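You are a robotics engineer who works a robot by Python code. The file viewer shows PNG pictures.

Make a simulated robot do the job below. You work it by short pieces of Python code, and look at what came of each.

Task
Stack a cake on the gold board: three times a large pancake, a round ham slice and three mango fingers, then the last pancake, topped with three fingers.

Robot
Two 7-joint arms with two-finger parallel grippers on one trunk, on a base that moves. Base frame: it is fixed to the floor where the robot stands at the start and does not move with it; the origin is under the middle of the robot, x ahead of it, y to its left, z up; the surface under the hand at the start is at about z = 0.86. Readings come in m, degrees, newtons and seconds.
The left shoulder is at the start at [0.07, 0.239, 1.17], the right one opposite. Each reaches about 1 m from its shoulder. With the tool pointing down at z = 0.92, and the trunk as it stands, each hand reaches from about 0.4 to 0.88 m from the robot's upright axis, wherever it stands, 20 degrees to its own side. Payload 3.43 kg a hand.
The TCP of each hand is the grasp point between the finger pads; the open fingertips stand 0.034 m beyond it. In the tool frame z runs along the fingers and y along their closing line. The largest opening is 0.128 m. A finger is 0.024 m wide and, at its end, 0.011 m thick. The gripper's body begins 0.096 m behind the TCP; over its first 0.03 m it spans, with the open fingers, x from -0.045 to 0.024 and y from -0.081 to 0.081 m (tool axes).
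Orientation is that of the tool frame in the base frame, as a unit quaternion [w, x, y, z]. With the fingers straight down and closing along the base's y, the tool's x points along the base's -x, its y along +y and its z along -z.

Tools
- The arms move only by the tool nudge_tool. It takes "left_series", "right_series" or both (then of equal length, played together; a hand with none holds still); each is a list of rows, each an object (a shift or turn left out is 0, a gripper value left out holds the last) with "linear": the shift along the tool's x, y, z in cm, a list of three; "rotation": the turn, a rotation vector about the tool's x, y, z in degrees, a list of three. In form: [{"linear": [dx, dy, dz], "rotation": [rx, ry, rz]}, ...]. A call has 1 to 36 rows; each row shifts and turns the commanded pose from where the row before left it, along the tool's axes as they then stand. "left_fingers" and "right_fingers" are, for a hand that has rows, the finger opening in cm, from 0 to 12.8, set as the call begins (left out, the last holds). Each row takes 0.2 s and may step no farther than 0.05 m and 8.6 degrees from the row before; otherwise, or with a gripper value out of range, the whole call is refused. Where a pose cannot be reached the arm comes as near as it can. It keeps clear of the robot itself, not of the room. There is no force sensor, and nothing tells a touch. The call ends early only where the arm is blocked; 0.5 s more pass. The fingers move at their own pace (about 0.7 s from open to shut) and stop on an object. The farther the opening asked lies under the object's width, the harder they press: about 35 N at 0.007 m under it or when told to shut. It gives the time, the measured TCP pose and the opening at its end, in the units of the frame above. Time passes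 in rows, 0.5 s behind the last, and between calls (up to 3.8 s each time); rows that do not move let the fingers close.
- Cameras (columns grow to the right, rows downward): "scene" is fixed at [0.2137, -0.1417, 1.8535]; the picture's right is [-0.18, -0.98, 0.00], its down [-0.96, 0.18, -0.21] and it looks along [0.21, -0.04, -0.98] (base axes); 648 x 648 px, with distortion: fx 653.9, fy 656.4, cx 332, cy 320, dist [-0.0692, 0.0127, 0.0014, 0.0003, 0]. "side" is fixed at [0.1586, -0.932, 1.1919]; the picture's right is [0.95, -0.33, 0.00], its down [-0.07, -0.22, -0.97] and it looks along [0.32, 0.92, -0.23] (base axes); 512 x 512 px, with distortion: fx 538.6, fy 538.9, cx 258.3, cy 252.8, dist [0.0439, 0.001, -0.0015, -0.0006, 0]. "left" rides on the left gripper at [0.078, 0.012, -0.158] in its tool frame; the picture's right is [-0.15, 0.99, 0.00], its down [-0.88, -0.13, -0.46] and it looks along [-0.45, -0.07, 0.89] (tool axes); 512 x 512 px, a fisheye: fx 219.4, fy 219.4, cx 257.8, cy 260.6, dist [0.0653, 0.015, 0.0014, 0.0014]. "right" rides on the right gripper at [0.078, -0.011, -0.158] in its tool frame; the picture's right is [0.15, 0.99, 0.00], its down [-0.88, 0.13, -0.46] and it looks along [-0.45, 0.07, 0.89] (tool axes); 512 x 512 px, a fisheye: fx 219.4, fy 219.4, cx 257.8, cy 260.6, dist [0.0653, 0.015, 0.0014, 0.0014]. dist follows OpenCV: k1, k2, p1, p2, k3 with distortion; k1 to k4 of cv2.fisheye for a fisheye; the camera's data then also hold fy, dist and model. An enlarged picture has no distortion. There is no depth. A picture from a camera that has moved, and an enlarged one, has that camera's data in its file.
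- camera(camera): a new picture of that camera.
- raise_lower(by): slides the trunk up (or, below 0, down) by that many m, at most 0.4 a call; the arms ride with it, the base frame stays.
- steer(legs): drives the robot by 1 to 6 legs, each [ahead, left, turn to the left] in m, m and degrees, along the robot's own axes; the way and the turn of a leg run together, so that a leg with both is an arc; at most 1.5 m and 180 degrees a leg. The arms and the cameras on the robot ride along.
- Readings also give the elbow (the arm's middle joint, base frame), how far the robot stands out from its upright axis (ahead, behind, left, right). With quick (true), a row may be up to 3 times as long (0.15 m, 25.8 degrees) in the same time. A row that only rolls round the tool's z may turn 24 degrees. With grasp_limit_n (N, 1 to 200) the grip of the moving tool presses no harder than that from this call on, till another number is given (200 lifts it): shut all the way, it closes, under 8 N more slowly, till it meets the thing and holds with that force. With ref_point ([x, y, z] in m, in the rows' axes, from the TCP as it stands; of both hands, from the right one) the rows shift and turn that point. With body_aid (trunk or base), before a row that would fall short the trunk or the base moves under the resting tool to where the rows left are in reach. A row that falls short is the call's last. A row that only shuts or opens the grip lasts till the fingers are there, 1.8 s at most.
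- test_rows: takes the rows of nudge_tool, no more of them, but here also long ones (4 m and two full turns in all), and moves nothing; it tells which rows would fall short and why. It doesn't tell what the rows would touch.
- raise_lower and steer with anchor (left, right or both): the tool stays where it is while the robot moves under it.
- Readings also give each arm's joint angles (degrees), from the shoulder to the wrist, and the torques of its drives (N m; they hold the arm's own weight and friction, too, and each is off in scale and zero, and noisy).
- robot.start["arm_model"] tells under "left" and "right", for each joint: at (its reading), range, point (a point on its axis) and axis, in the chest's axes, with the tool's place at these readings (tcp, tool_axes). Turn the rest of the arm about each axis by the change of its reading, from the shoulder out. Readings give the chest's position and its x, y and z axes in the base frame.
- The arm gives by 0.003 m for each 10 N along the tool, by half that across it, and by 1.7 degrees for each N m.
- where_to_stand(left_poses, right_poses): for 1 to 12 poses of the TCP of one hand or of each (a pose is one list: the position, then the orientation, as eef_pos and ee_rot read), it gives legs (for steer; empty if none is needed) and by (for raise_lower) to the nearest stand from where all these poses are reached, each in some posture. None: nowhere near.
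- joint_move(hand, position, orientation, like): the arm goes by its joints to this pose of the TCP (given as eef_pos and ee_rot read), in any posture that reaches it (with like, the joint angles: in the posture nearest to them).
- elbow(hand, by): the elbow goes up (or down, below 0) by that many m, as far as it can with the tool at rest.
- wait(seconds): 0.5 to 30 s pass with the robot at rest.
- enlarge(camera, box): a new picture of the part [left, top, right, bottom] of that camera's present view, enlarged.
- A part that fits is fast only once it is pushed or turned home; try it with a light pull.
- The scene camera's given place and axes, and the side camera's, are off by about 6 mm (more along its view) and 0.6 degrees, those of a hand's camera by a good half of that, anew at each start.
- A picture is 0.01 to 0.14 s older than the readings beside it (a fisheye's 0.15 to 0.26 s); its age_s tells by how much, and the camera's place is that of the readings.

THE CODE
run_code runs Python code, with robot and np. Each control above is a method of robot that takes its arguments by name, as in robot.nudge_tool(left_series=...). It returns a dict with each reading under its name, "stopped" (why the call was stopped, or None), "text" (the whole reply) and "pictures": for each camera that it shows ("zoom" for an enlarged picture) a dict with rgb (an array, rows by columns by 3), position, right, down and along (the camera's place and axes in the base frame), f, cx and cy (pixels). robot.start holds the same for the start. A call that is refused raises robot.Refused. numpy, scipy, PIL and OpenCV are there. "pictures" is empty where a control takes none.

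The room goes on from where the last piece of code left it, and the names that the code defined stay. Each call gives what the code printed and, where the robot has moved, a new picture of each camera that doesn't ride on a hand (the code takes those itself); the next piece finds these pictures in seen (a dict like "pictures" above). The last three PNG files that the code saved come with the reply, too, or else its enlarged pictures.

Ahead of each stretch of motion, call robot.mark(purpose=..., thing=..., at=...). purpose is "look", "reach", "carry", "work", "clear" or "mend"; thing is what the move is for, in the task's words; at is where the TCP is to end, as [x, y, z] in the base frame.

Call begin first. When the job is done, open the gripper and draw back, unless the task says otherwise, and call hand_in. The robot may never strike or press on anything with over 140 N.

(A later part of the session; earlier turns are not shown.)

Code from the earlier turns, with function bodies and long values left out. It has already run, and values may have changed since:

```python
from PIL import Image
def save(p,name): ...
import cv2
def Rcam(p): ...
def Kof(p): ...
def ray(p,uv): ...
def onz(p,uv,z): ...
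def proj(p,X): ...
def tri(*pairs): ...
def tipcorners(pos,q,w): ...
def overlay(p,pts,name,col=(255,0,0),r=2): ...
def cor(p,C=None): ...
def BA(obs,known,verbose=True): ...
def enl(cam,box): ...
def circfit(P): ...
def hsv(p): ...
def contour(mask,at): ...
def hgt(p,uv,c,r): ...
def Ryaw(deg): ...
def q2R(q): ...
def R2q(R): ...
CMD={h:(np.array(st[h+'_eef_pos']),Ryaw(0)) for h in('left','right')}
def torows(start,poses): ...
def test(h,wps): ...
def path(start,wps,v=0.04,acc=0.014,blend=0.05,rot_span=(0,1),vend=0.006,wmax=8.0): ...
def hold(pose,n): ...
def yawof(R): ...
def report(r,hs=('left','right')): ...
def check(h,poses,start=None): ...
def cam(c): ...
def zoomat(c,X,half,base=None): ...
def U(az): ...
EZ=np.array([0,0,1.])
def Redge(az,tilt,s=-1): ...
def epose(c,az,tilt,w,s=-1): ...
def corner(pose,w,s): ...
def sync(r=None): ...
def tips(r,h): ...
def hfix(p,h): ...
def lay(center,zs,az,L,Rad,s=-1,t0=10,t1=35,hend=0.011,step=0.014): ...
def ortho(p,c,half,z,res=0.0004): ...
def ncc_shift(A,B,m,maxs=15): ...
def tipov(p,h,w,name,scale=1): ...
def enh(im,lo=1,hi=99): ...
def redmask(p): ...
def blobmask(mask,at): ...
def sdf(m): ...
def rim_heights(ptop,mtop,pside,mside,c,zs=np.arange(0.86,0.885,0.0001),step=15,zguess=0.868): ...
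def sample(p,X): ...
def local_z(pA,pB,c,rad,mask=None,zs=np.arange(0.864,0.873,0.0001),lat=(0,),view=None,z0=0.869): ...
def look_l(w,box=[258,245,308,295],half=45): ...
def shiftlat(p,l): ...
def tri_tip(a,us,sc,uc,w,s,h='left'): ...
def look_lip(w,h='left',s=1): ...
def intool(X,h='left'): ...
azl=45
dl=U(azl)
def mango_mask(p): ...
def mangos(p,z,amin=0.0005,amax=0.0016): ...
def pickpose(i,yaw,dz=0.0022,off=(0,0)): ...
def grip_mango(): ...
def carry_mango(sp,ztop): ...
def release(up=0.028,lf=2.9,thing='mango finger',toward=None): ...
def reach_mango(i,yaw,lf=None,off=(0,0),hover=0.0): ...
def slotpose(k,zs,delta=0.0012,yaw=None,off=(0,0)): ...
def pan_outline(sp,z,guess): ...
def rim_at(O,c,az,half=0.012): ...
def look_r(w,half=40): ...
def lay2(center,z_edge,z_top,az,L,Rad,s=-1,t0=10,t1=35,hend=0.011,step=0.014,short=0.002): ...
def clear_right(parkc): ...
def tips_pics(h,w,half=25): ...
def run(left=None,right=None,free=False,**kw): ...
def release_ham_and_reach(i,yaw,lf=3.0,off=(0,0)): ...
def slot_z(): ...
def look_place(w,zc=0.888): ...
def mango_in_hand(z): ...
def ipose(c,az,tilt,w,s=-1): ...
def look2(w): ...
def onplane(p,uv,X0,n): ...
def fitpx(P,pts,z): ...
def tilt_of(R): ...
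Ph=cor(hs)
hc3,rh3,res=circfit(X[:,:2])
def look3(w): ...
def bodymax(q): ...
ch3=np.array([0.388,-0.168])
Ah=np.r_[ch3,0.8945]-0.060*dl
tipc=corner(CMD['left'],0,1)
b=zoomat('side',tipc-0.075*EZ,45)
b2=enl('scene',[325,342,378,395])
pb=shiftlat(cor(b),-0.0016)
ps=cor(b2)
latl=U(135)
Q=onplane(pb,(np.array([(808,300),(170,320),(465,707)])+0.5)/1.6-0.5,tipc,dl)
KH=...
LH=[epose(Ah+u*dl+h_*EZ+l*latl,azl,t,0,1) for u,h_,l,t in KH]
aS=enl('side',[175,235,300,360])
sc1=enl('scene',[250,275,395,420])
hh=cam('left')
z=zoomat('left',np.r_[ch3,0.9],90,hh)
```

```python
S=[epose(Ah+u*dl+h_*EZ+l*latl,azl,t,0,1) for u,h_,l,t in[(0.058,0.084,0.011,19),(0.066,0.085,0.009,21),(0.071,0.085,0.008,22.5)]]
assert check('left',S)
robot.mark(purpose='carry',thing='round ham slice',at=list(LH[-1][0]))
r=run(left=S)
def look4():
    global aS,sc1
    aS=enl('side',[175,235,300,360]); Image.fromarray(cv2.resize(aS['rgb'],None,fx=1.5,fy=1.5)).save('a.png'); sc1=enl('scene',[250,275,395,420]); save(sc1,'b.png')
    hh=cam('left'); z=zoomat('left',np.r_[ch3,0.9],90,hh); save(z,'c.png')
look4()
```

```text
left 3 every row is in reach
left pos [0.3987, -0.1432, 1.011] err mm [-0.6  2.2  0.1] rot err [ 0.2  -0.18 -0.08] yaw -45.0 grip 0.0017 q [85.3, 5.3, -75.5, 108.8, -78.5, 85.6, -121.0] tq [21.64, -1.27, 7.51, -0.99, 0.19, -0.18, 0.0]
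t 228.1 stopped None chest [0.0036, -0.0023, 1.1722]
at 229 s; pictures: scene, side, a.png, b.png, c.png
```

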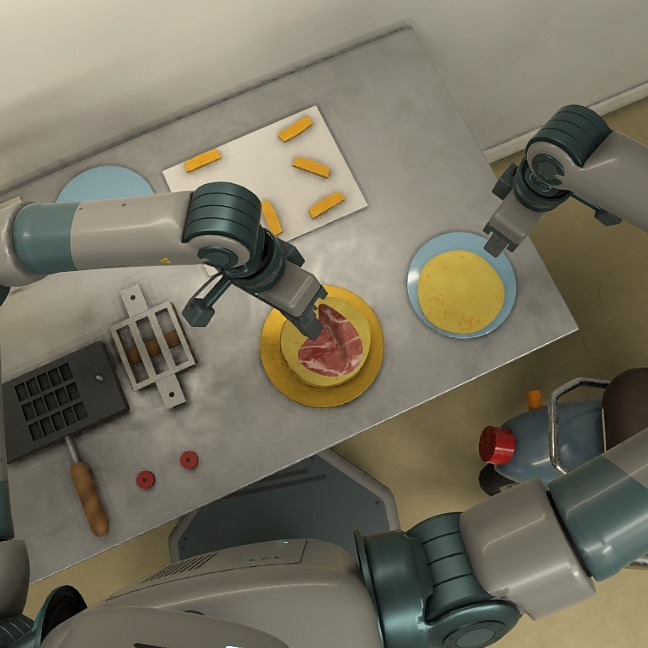

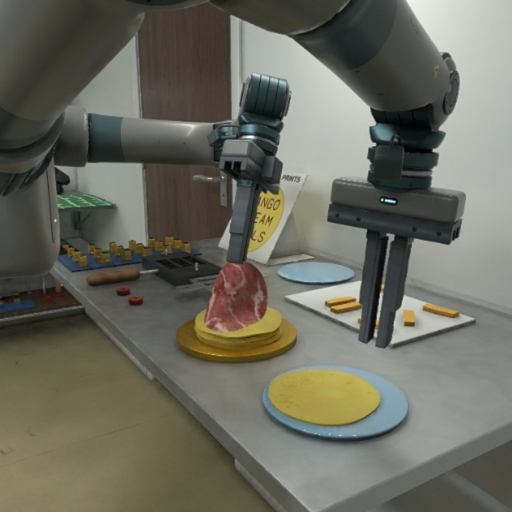

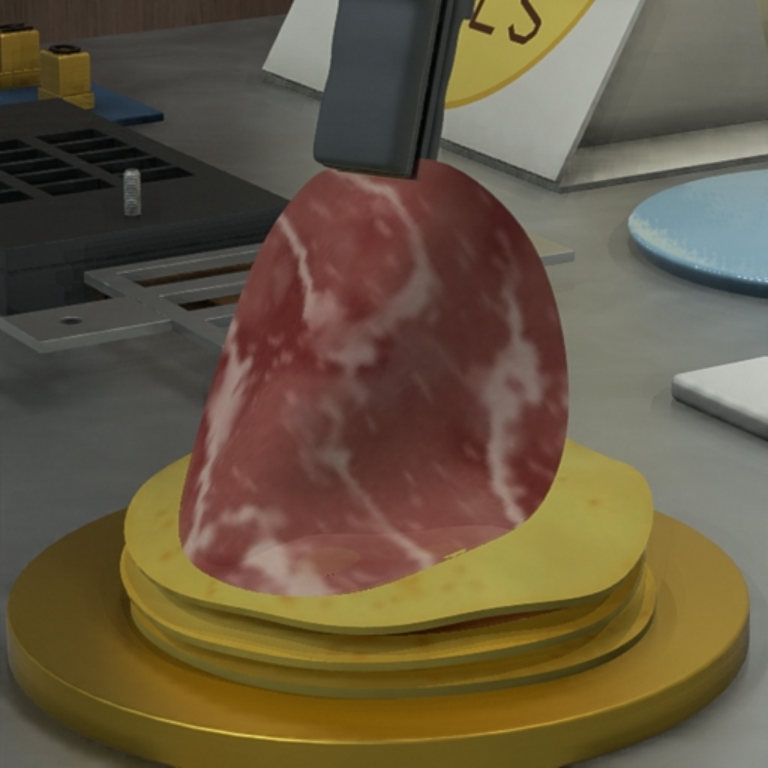

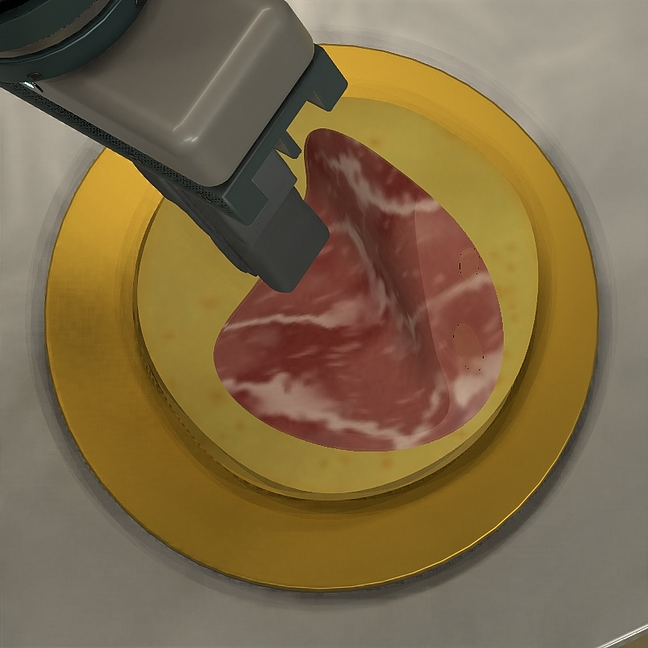

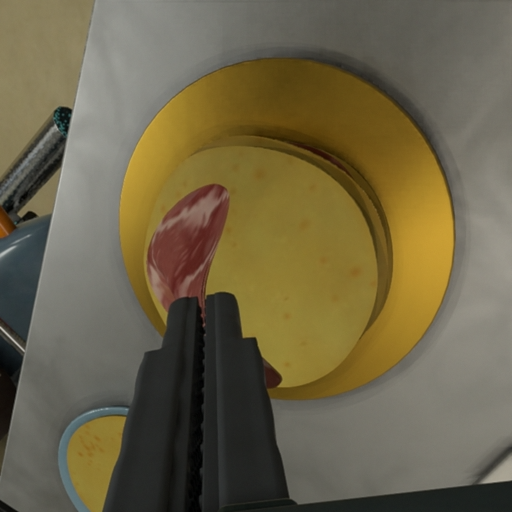

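```python
S=[epose(Ah+u*dl+h_*EZ+l*latl,azl,t,0,1) for u,h_,l,t in[(0.075,0.078,0.006,24),(0.083,0.066,0.004,26),(0.091,0.052,0.004,28.3),(0.099,0.038,0.006,30.6),(0.105,0.026,0.008,32.7),(0.1095,0.0178,0.0095,34.3),(0.1112,0.0143,0.010,35)]]
assert check('left',S)
robot.mark(purpose='carry',thing='round ham slice',at=list(S[-1][0]))
r=run(left=S)
look4()
```

```text
left 7 every row is in reach
left pos [0.4308, -0.1099, 0.9378] err mm [-0.1  1.   1.1] rot err [-0.07 -0.1   0.03] yaw -45.0 grip 0.0017 q [72.7, 14.2, -74.6, 105.8, -78.5, 80.2, -136.4] tq [23.2, -2.86, 7.66, 1.33, 0.64, -0.27, 0.05]
t 231.0 stopped None chest [0.0037, -0.0019, 1.1722]
at 231 s; pictures: scene, side, a.png, b.png, c.png
```

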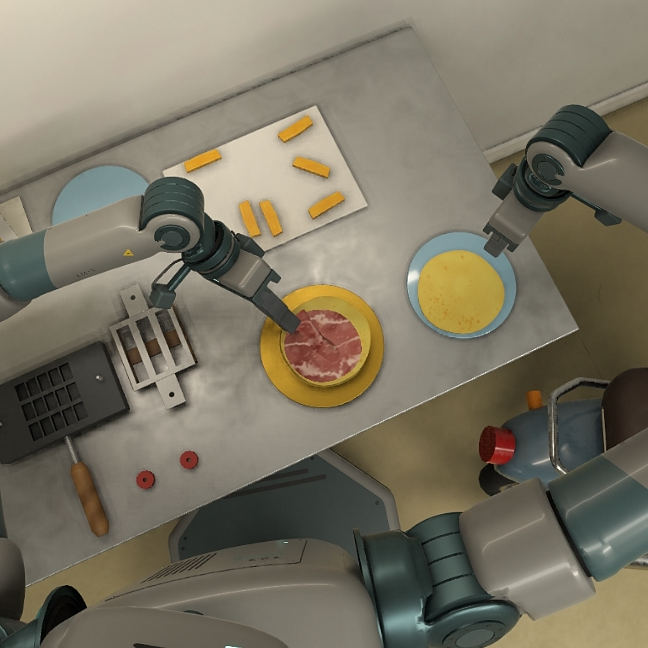

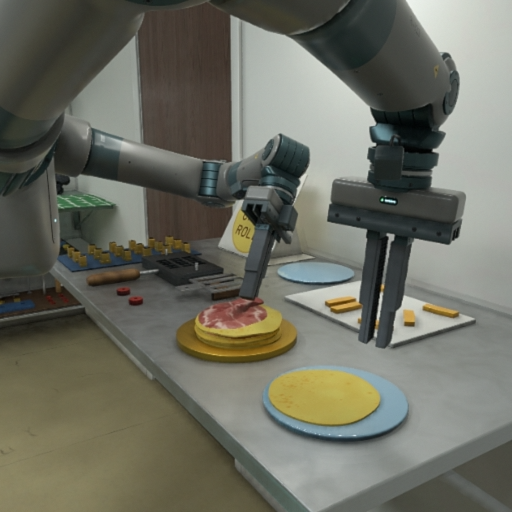

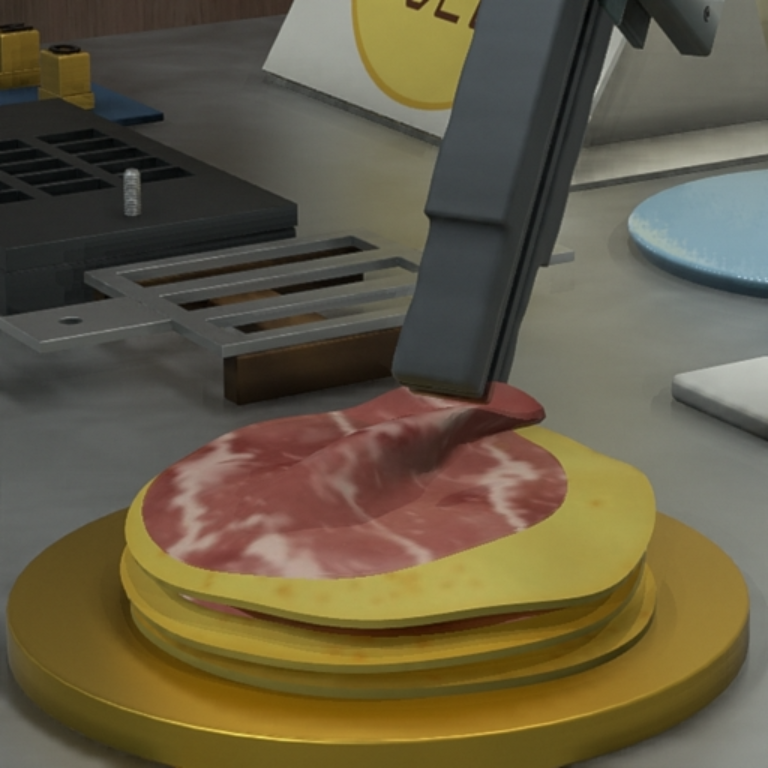

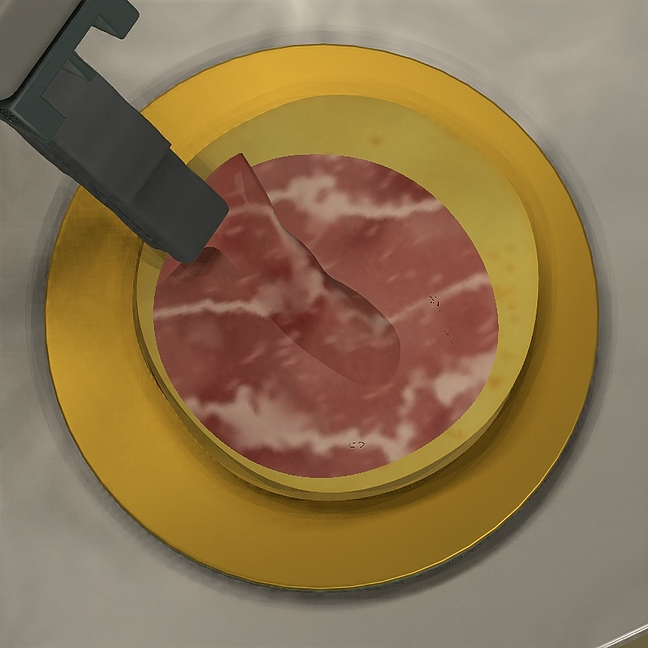

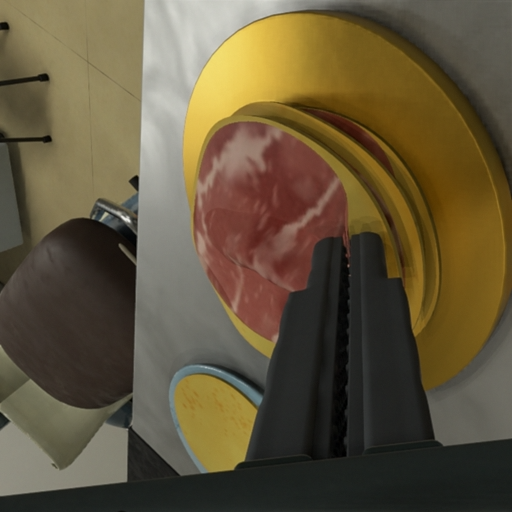

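```python
az2=51; d2=U(az2); l2=U(az2+90); cI=np.array([0.381,-0.1635,0.8945]); A2=cI-0.060*d2
t_=corner(CMD['left'],0,1); print((t_-A2)@d2,(t_-A2)@l2,t_[2]-A2[2])
KB=[(0.109,0.019,-0.003,34,45.5),(0.101,0.031,0.002,31,47),(0.087,0.046,0.008,26.5,48.5),(0.070,0.061,0.011,21,50),(0.053,0.075,0.012,15.5,51),(0.039,0.086,0.012,11,51),(0.033,0.091,0.012,9,51)]
S=[epose(A2+u*d2+h_*EZ+l*l2,a_,t,0,1) for u,h_,l,t,a_ in KB]
assert check('left',S)
robot.mark(purpose='mend',thing='round ham slice',at=list(S[-1][0]))
r=run(left=S)
look4()
```

```text
0.11287289158632466 -0.0036786018555442362 0.01430000000000009
left 7 every row is in reach
left pos [0.3583, -0.1731, 1.0186] err mm [ 0.3 -0.3 -0.5] rot err [-0.13  0.01 -0.15] yaw -39.0 grip 0.0017 q [93.8, -4.7, -79.5, 110.3, -81.0, 89.2, -103.2] tq [21.6, -0.45, 8.28, -1.95, -0.05, -0.13, 0.03]
t 233.0 stopped None chest [0.0041, -0.0027, 1.1667]
at 233 s; pictures: scene, side, a.png, b.png, c.png
```

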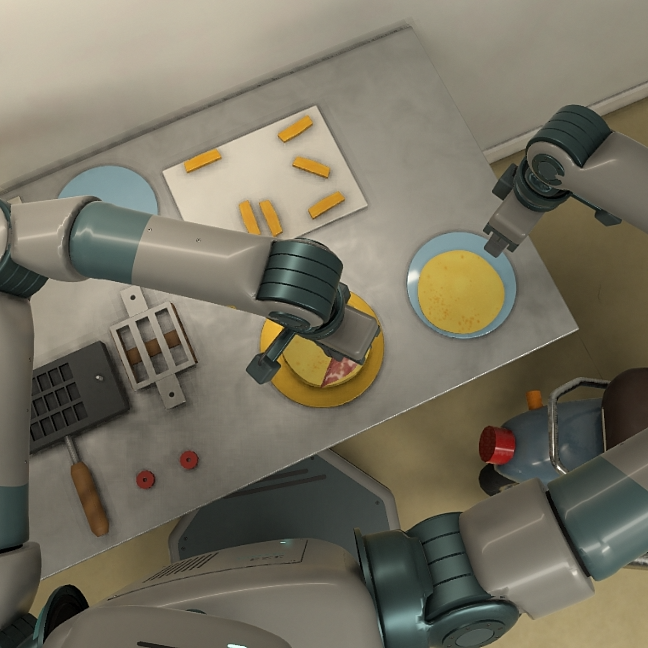

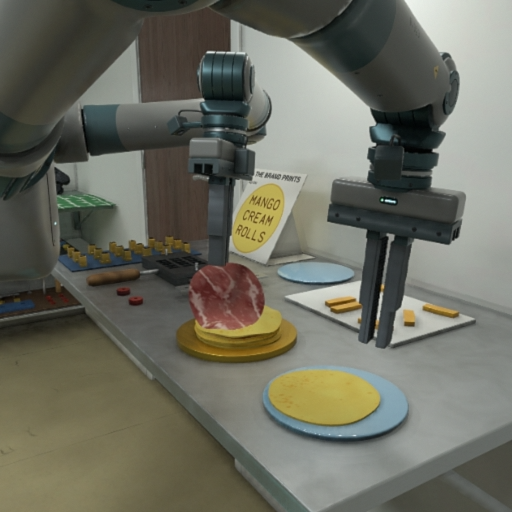

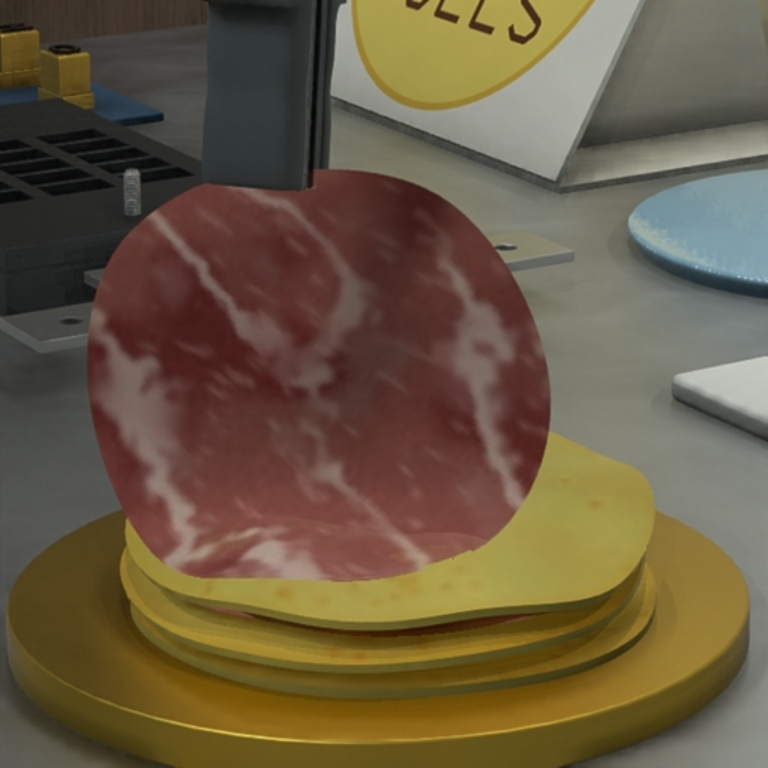

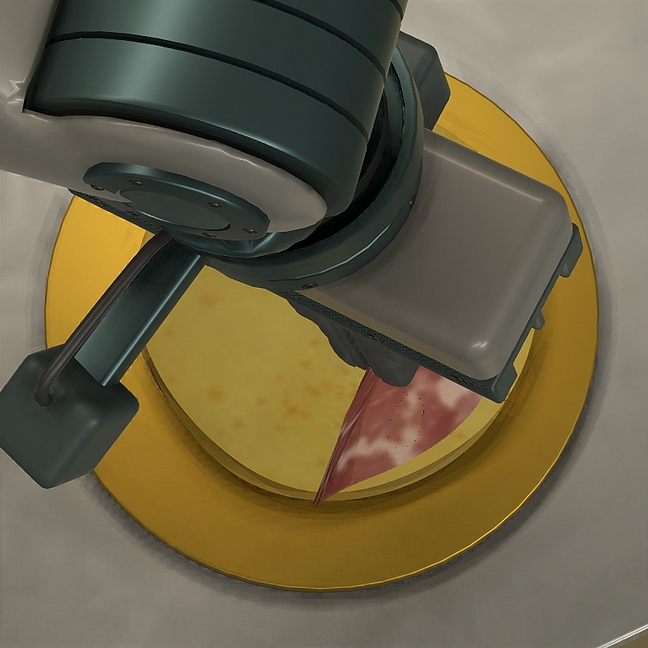

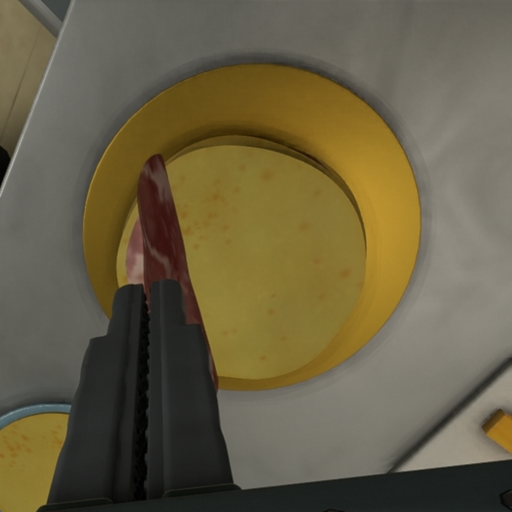

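```python
pb=shiftlat(cor(aS),-0.0016); ps=cor(sc1); ct=np.array([0.3878,-0.1675,0])
f=lambda u:(np.array(u,float)+0.5)/1.5-0.5
for nm,us,uc in(('left extreme',(88,370),(317,505)),('vein end low',(170,567),(345,470)),('patch',(310,580),(478,402))):
    X=tri((pb,f(us)),(ps,uc)); v=X[0]-ct; print(nm,X,'along',(v@d2).round(4),'lat',(v@l2).round(4))
t_=corner(CMD['left'],0,1); print('tip',(t_-ct)@d2,(t_-ct)@l2)
ph=cor(z) if False else None
hh=cam('left'); z=zoomat('left',np.r_[ch3,0.93],100,hh); Image.fromarray(cv2.resize(z['rgb'],None,fx=1.5,fy=1.5)).save('a.png')
for off in(0.0,0.005,0.01): 
    Q=onplane(pb,f([(88,370),(550,400)]),t_+off*d2,d2); print(off,(Q-ct)@l2,Q[:,2])
```

```text
left extreme (array([ 0.3161, -0.1482,  0.9328]), [0.0004, 0.0004]) along -0.0302 lat 0.0678
vein end low (array([ 0.3322, -0.1601,  0.8824]), [0.0012, 0.0012]) along -0.0292 lat 0.0478
patch (array([ 0.35  , -0.2086,  0.8935]), [0.0067, 0.0067]) along -0.0557 lat 0.0035
tip -0.028170794813311 0.019801874102106747
0.0 [ 0.0684 -0.0548] [0.9322 0.9381]
0.005 [ 0.0711 -0.053 ] [0.9304 0.9364]
0.01 [ 0.0737 -0.0512] [0.9286 0.9346]
at 233 s; pictures: a.png
```

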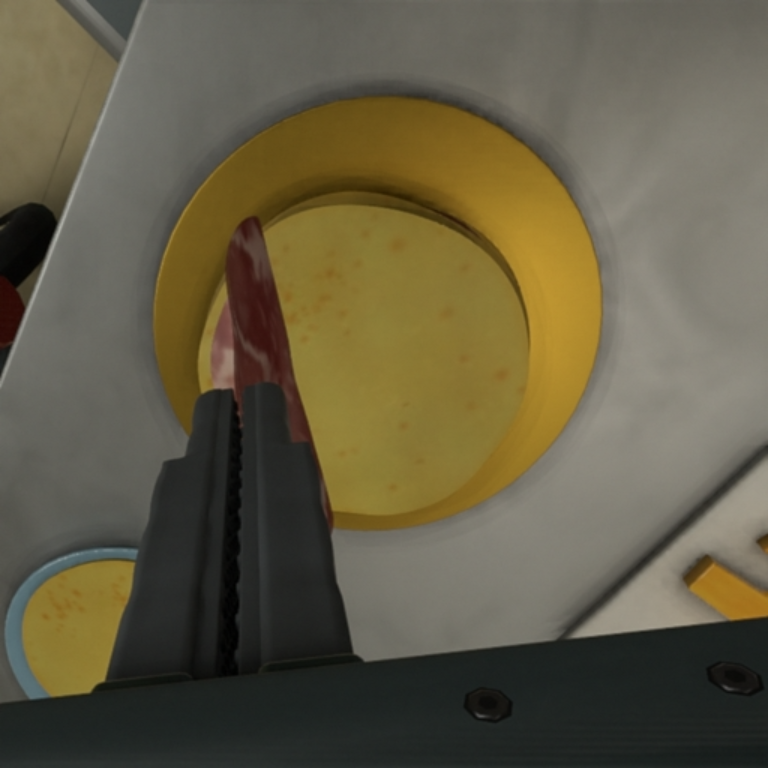

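```python
A4=np.r_[ct[:2],0.8945]-0.060*d2
t_=corner(CMD['left'],0,1); print((t_-A4)@d2,(t_-A4)@l2,t_[2]-A4[2])
KB=[(0.026,0.099,0.019,7.5,51),(0.017,0.111,0.017,5.5,51),(0.012,0.120,0.0135,4.3,51),(0.011,0.122,0.012,4,51)]
S=[epose(A4+u*d2+h_*EZ+l*l2,a_,t,0,1) for u,h_,l,t,a_ in KB]
assert check('left',S)
robot.mark(purpose='mend',thing='round ham slice',at=list(S[-1][0]))
r=run(left=S)
tipc=corner(CMD['left'],0,1)
b=zoomat('side',tipc-0.075*EZ,50); Image.fromarray(cv2.resize(enh(b['rgb']),None,fx=1.6,fy=1.6)).save('a.png')
b2=enl('scene',[320,338,380,398]); Image.fromarray(enh(b2['rgb'])).save('b.png')
hh=cam('left'); z=zoomat('left',tipc-0.09*EZ,90,hh); save(z,'c.png')
```

```text
0.03182920518668902 0.019801874102106733 0.09100000000000008
left 4 every row is in reach
left pos [0.3481, -0.1943, 1.0525] err mm [-1.   1.9  2.1] rot err [-0.07  0.19 -0.05] yaw -39.0 grip 0.0017 q [99.1, -10.2, -78.2, 105.3, -77.9, 93.2, -101.8] tq [20.77, 0.92, 8.24, -3.25, 0.16, -0.01, -0.02]
t 234.6 stopped None chest [0.004, -0.003, 1.1667]
at 236 s; pictures: scene, side, a.png, b.png, c.png
```

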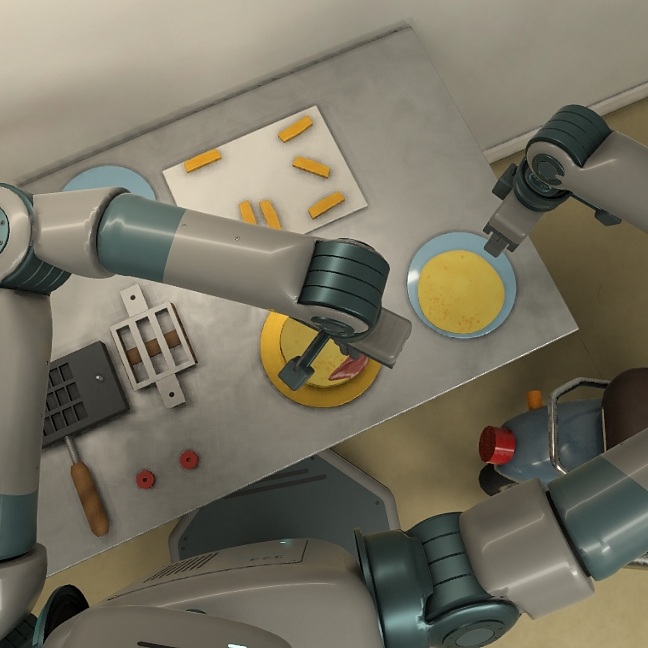

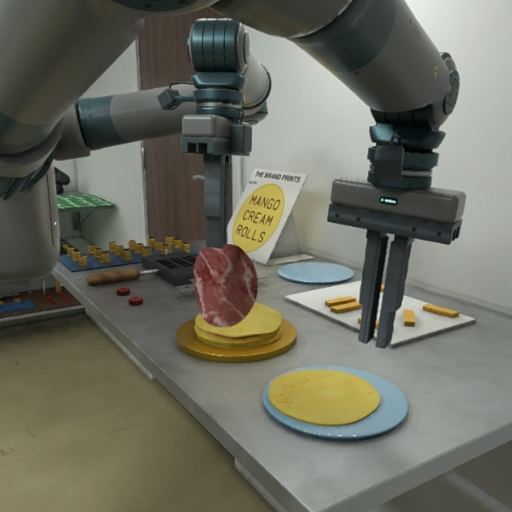

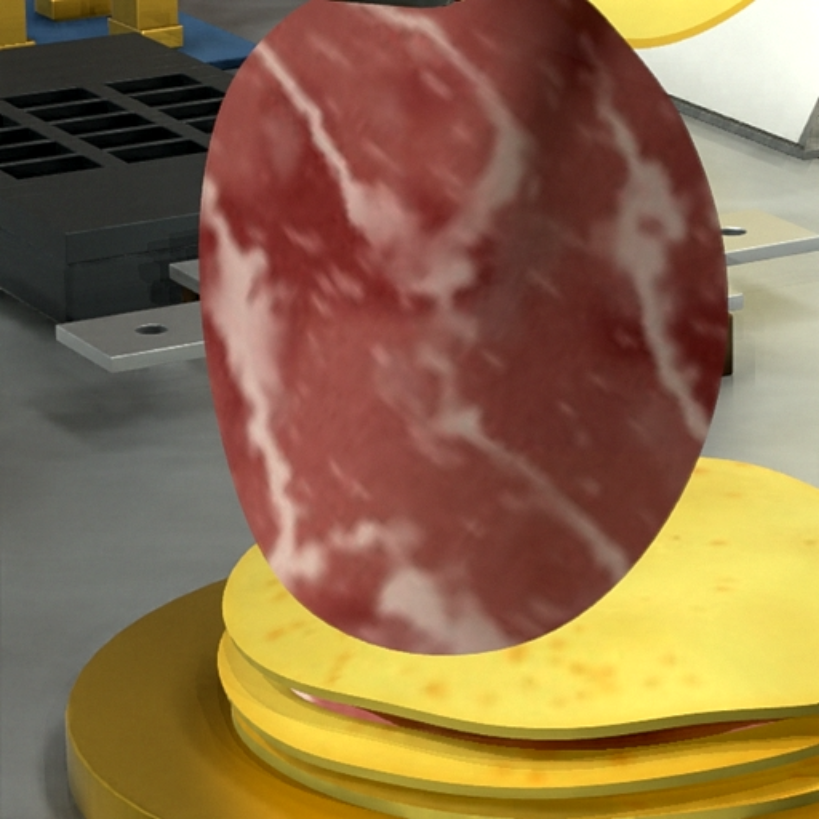

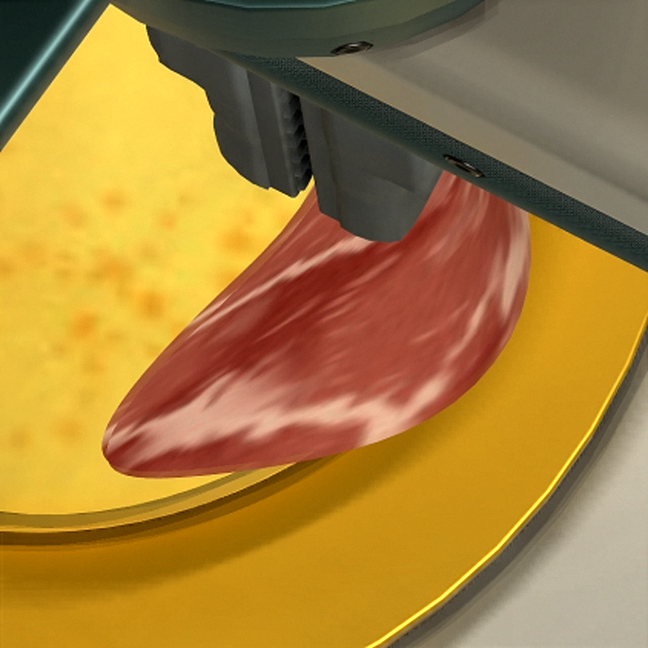

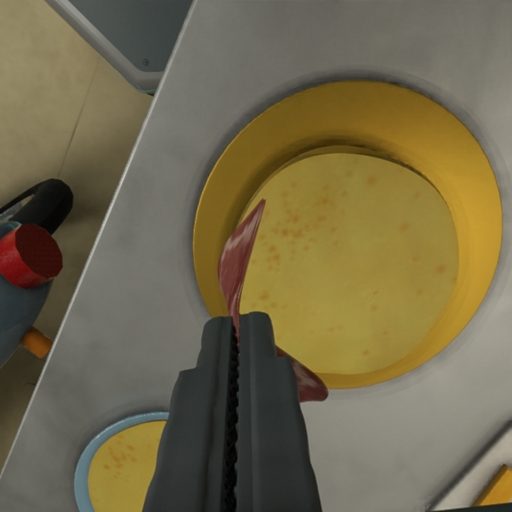

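```python
KB=[(0.009,0.123,0.012,0,51),(0.005,0.124,0.012,-7,51),(0.001,0.124,0.012,-13,51),(0.0,0.124,0.012,-16,51)]
S=[epose(A4+u*d2+h_*EZ+l*l2,a_,t,0,1) for u,h_,l,t,a_ in KB]
assert check('left',S)
robot.mark(purpose='mend',thing='round ham slice',at=list(S[-1][0]))
r=run(left=S)
def look5():
    global b,b2,tipc,z
    tipc=corner(CMD['left'],0,1)
    b=zoomat('side',tipc-0.065*EZ,55); Image.fromarray(cv2.resize(enh(b['rgb']),None,fx=1.6,fy=1.6)).save('a.png')
    b2=enl('scene',[290,310,390,410]); Image.fromarray(enh(b2['rgb'])).save('b.png')
    hh=cam('left'); z=zoomat('left',tipc-0.08*EZ,90,hh); save(z,'c.png')
look5()
```

```text
left 4 every row is in reach
left pos [0.3358, -0.2129, 1.0526] err mm [1.  1.  1.4] rot err [-0.06  0.22 -0.16] yaw -39.0 grip 0.0017 q [113.8, -22.0, -87.9, 97.7, -72.0, 96.1, -100.6] tq [18.45, 7.0, 5.55, -3.96, 0.02, 0.31, -0.05]
t 240.2 stopped None chest [0.0034, -0.0033, 1.1704]
at 241 s; pictures: scene, side, a.png, b.png, c.png
```

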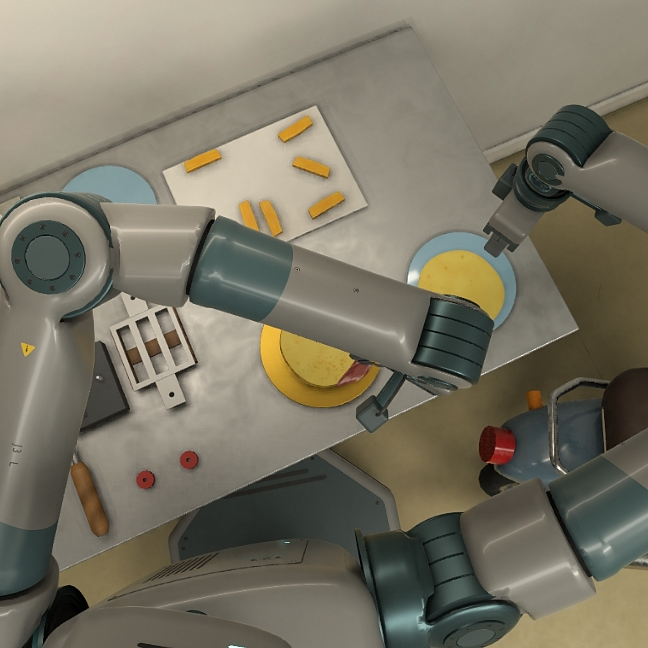

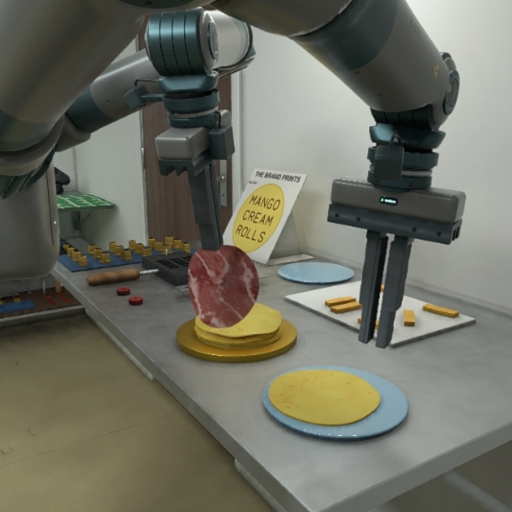

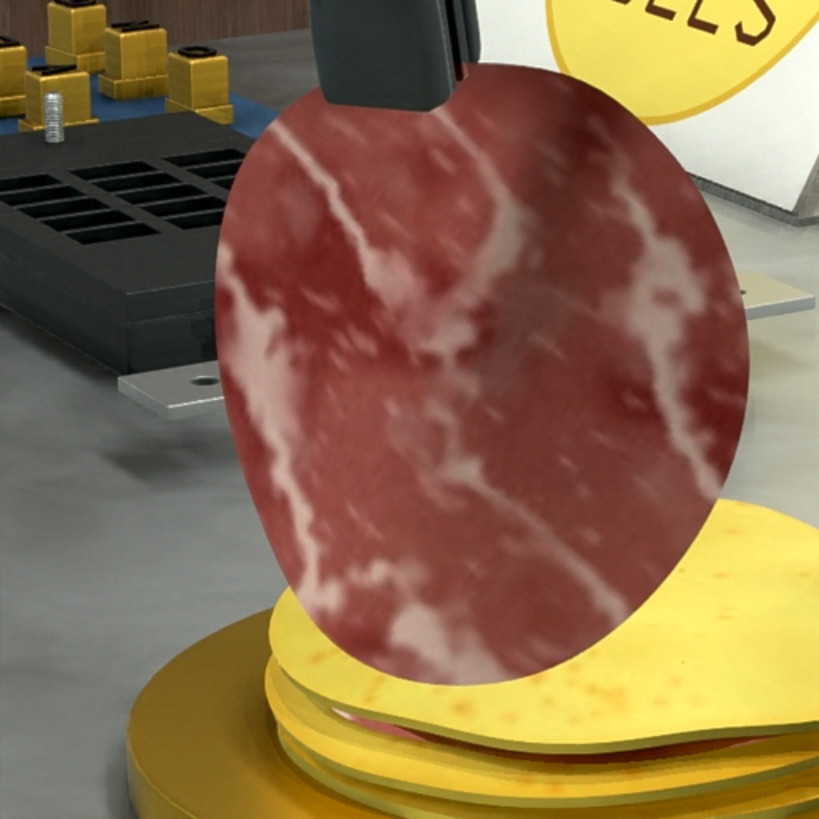

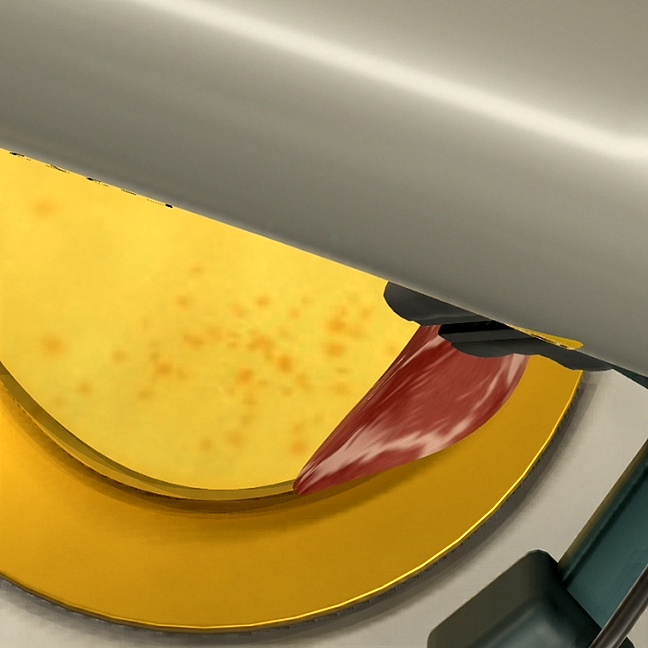

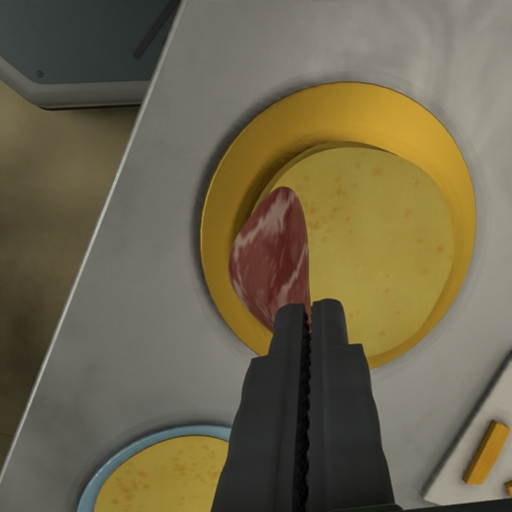

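```python
pb=shiftlat(cor(b),-0.0016); ps=cor(b2); f=lambda u:(np.array(u,float)+0.5)/1.6-0.5
for nm,us,uc in(('vein end low',(315,612),(440,449)),('left vein end',(220,250),(298,480))):
    X=tri((pb,f(us)),(ps,uc)); v=X[0]-ct; print(nm,X,'along',(v@d2).round(4),'lat',(v@l2).round(4))
Xv=tri((pb,f((315,612))),(ps,(440,449)))[0]
for off in(0,0.003,0.006):
    Q=onplane(pb,f([(460,685),(490,682),(630,622),(749,350)]),Xv+off*d2,d2); print(off,(Q-ct)@l2,Q[:,2])
print((tipc-ct)@d2,(tipc-ct)@l2,tipc)
```

```text
vein end low (array([ 0.3211, -0.2031,  0.9137]), [0.001, 0.001]) along -0.0696 lat 0.0294
left vein end (array([ 0.3122, -0.1686,  0.9792]), [0.0003, 0.0003]) along -0.0485 lat 0.058
0 [-0.0025 -0.0089 -0.0381 -0.0622] [0.9029 0.9043 0.9203 0.9765]
0.003 [-0.0011 -0.0075 -0.0369 -0.0611] [0.9016 0.9031 0.9191 0.9755]
0.006 [ 0.0002 -0.0062 -0.0357 -0.06  ] [0.9003 0.9018 0.9179 0.9746]
-0.06000000000000003 0.012000000000000021 [ 0.3407 -0.2066  1.0185]
at 241 s; pictures: none, as the robot has not moved
```

```python
KB=[(0.006,0.1225,0.012,-14.5,51),(0.0115,0.117,0.012,-11,51),(0.0145,0.109,0.0115,-6,51),(0.018,0.100,0.011,-1,51),(0.023,0.092,0.0105,3.5,51),(0.027,0.088,0.0105,6,51)]
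S=[epose(A4+u*d2+h_*EZ+l*l2,a_,t,0,1) for u,h_,l,t,a_ in KB]
assert check('left',S)
robot.mark(purpose='carry',thing='round ham slice',at=list(LH[-1][0]))
r=run(left=S)
look4()
```

```text
left 6 every row is in reach
left pos [0.3604, -0.1812, 1.0168] err mm [-0.7  2.6  0.5] rot err [ 0.16  0.   -0.09] yaw -39.0 grip 0.0017 q [101.3, -6.4, -86.2, 108.1, -77.2, 83.1, -104.5] tq [19.93, 2.39, 7.41, -2.69, 0.05, 0.14, -0.05]
t 243.2 stopped None chest [0.0037, -0.0029, 1.1704]
at 243 s; pictures: scene, side, a.png, b.png, c.png
```

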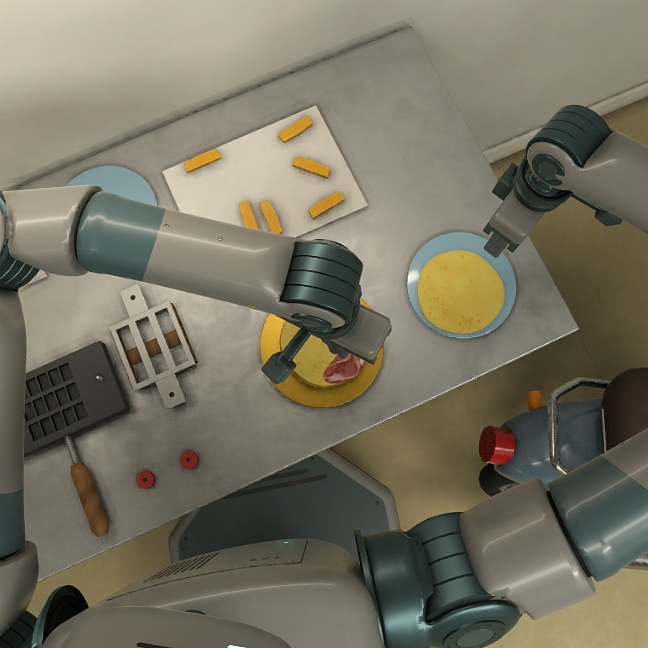

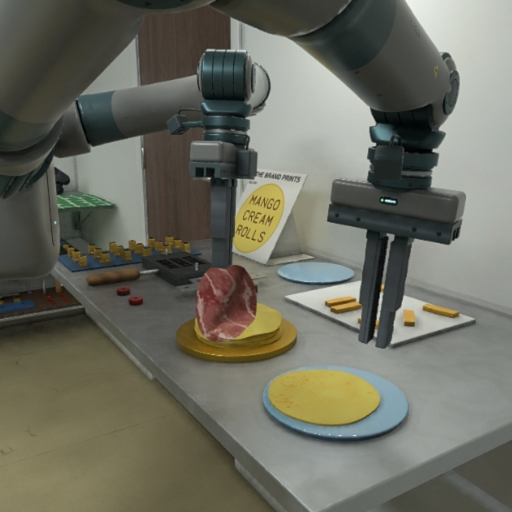

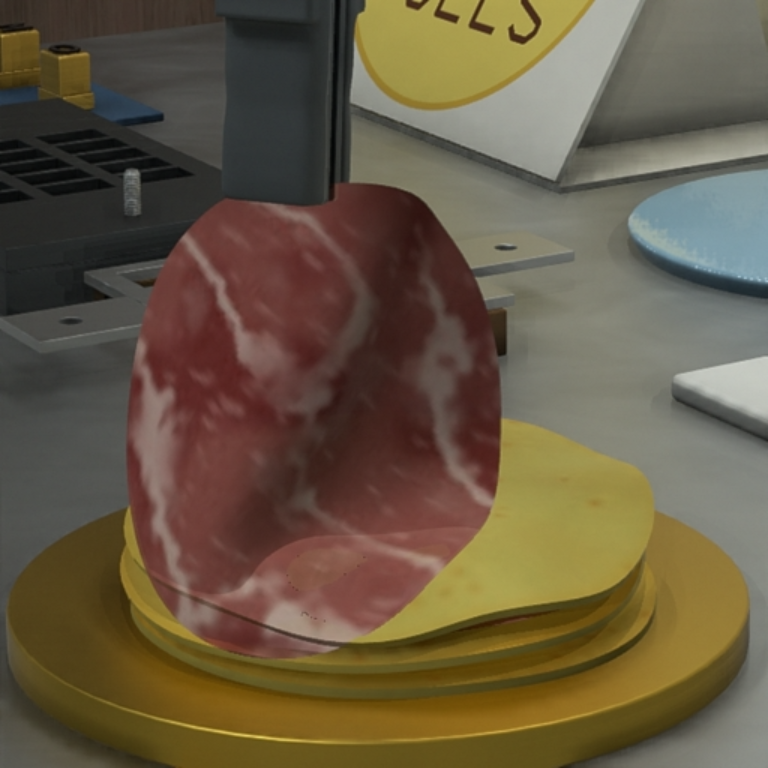

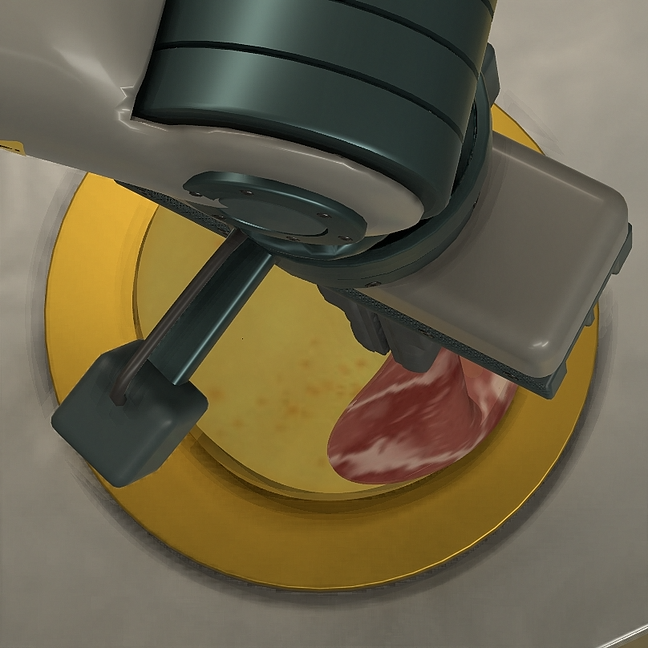

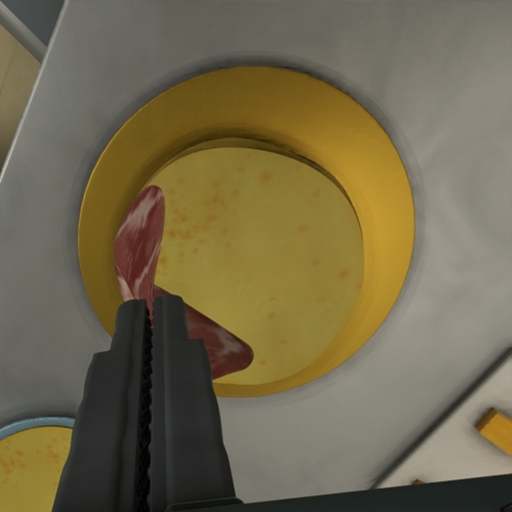

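```python
t0=corner(CMD['left'],0,1); t1=np.array([0.4004,-0.1654,0.9795]); print(t0)
S=[epose(t0+(t1-t0)*f_+dz*EZ,51+(35-51)*f_,6+(22-6)*f_,0,1) for f_,dz in((0.12,0.003),(0.34,0.007),(0.58,0.007),(0.8,0.004),(0.94,0.0012),(1,0))]
assert check('left',S)
robot.mark(purpose='carry',thing='round ham slice',at=list(LH[-1][0]))
r=run(left=S)
look4()
```

```text
[ 0.3589 -0.1865  0.9825]
left 6 every row is in reach
left pos [0.4115, -0.1568, 1.0118] err mm [0.7 1.3 0.8] rot err [-0.14 -0.34 -0.  ] yaw -55.0 grip 0.0017 q [90.8, 3.1, -81.0, 102.3, -72.1, 83.0, -135.4] tq [23.25, -0.24, 7.3, -2.13, 0.48, -0.1, -0.02]
t 244.9 stopped None chest [0.0045, -0.0028, 1.1697]
at 245 s; pictures: scene, side, a.png, b.png, c.png
```

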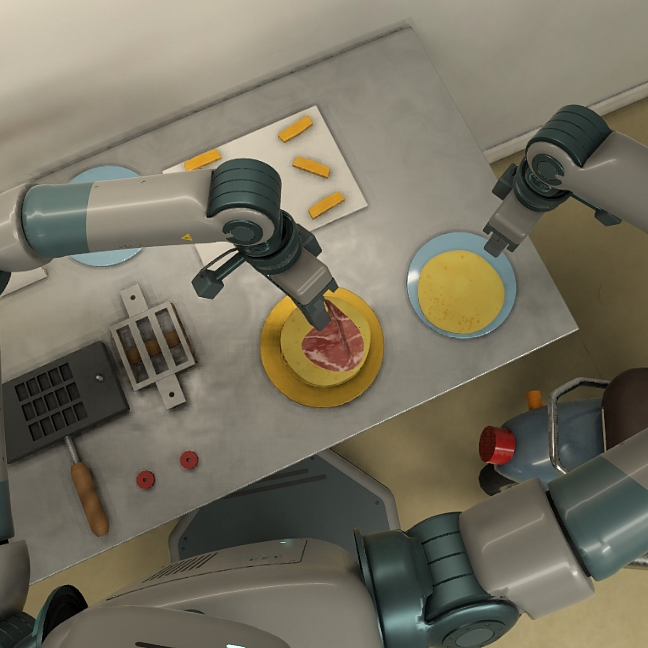

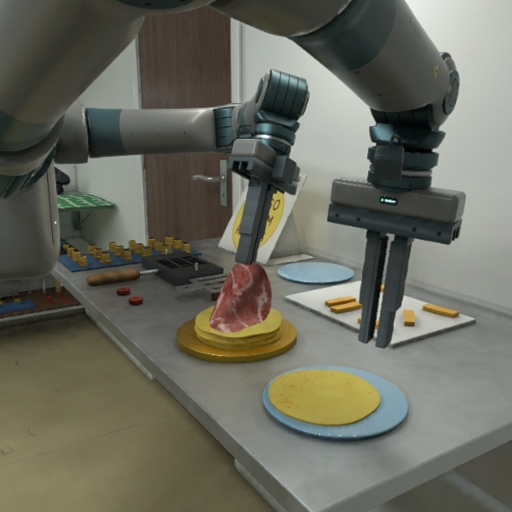

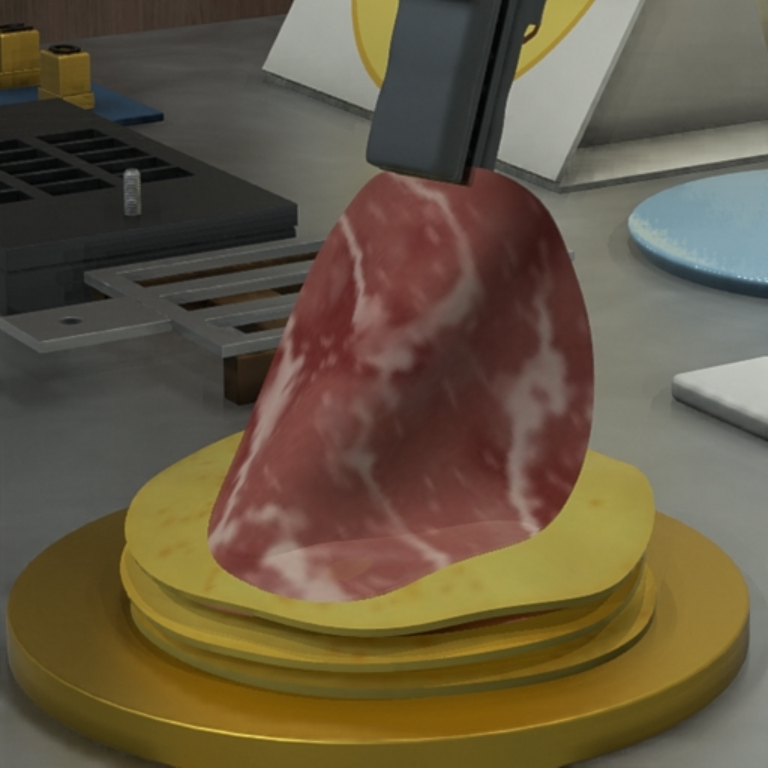

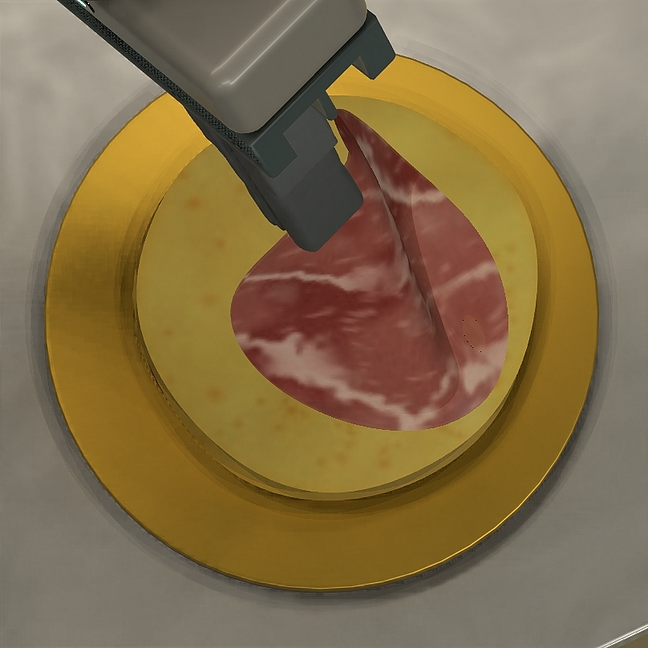

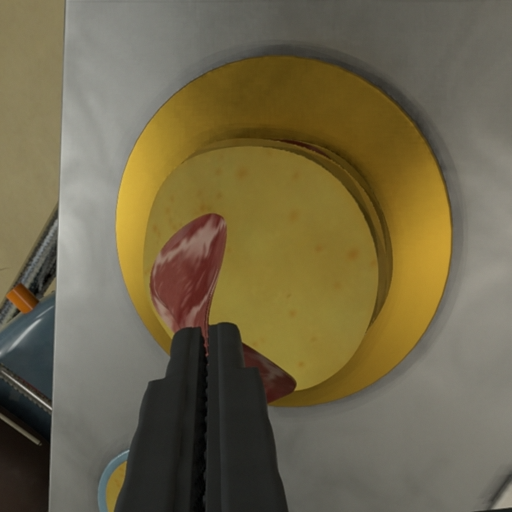

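```python
ref=onz(Ph,np.array([(410,117),(315,113),(222,150),(507,205),(455,435),(362,481),(283,478)],float),0.8668)[:,:2]
def rigid(A,B):
    a,b_=A.mean(0),B.mean(0); H=(A-a).T@(B-b_); th=np.arctan2(H[0,1]-H[1,0],H[0,0]+H[1,1]); Rm=np.array([[np.cos(th),-np.sin(th)],[np.sin(th),np.cos(th)]])
    return (lambda X:(X-a)@Rm.T+b_),np.degrees(th)
P=cor(sc1); cur=onz(P,np.array([(503,366),(495,267),(445,198)],float),0.899)[:,:2]
for k in(2,3):
    F,th=rigid(ref[:k],cur[:k]); Gm=hc3+0.0595*U(150)[:2]
    print(k,th,'res',(F(ref[:k])-cur[:k]).round(4).tolist(),'centre',F(hc3),'G',F(Gm),'az',150+th)
Image.fromarray(cv2.resize(enh(zoomat('scene',np.r_[0.39,-0.185,0.9],45)['rgb']),None,fx=1.3,fy=1.3)).save('a.png')
```

```text
2 -83.49686229915875 res [[0.0019, -0.0002], [-0.0019, 0.0002]] centre [ 0.3797 -0.1605] G [ 0.4034 -0.106 ] az 66.50313770084125
3 -82.14465071566046 res [[0.0017, -0.0005], [-0.002, 0.0007], [0.0003, -0.0002]] centre [ 0.3782 -0.1602] G [ 0.4006 -0.1051] az 67.85534928433954
at 245 s; pictures: a.png
```

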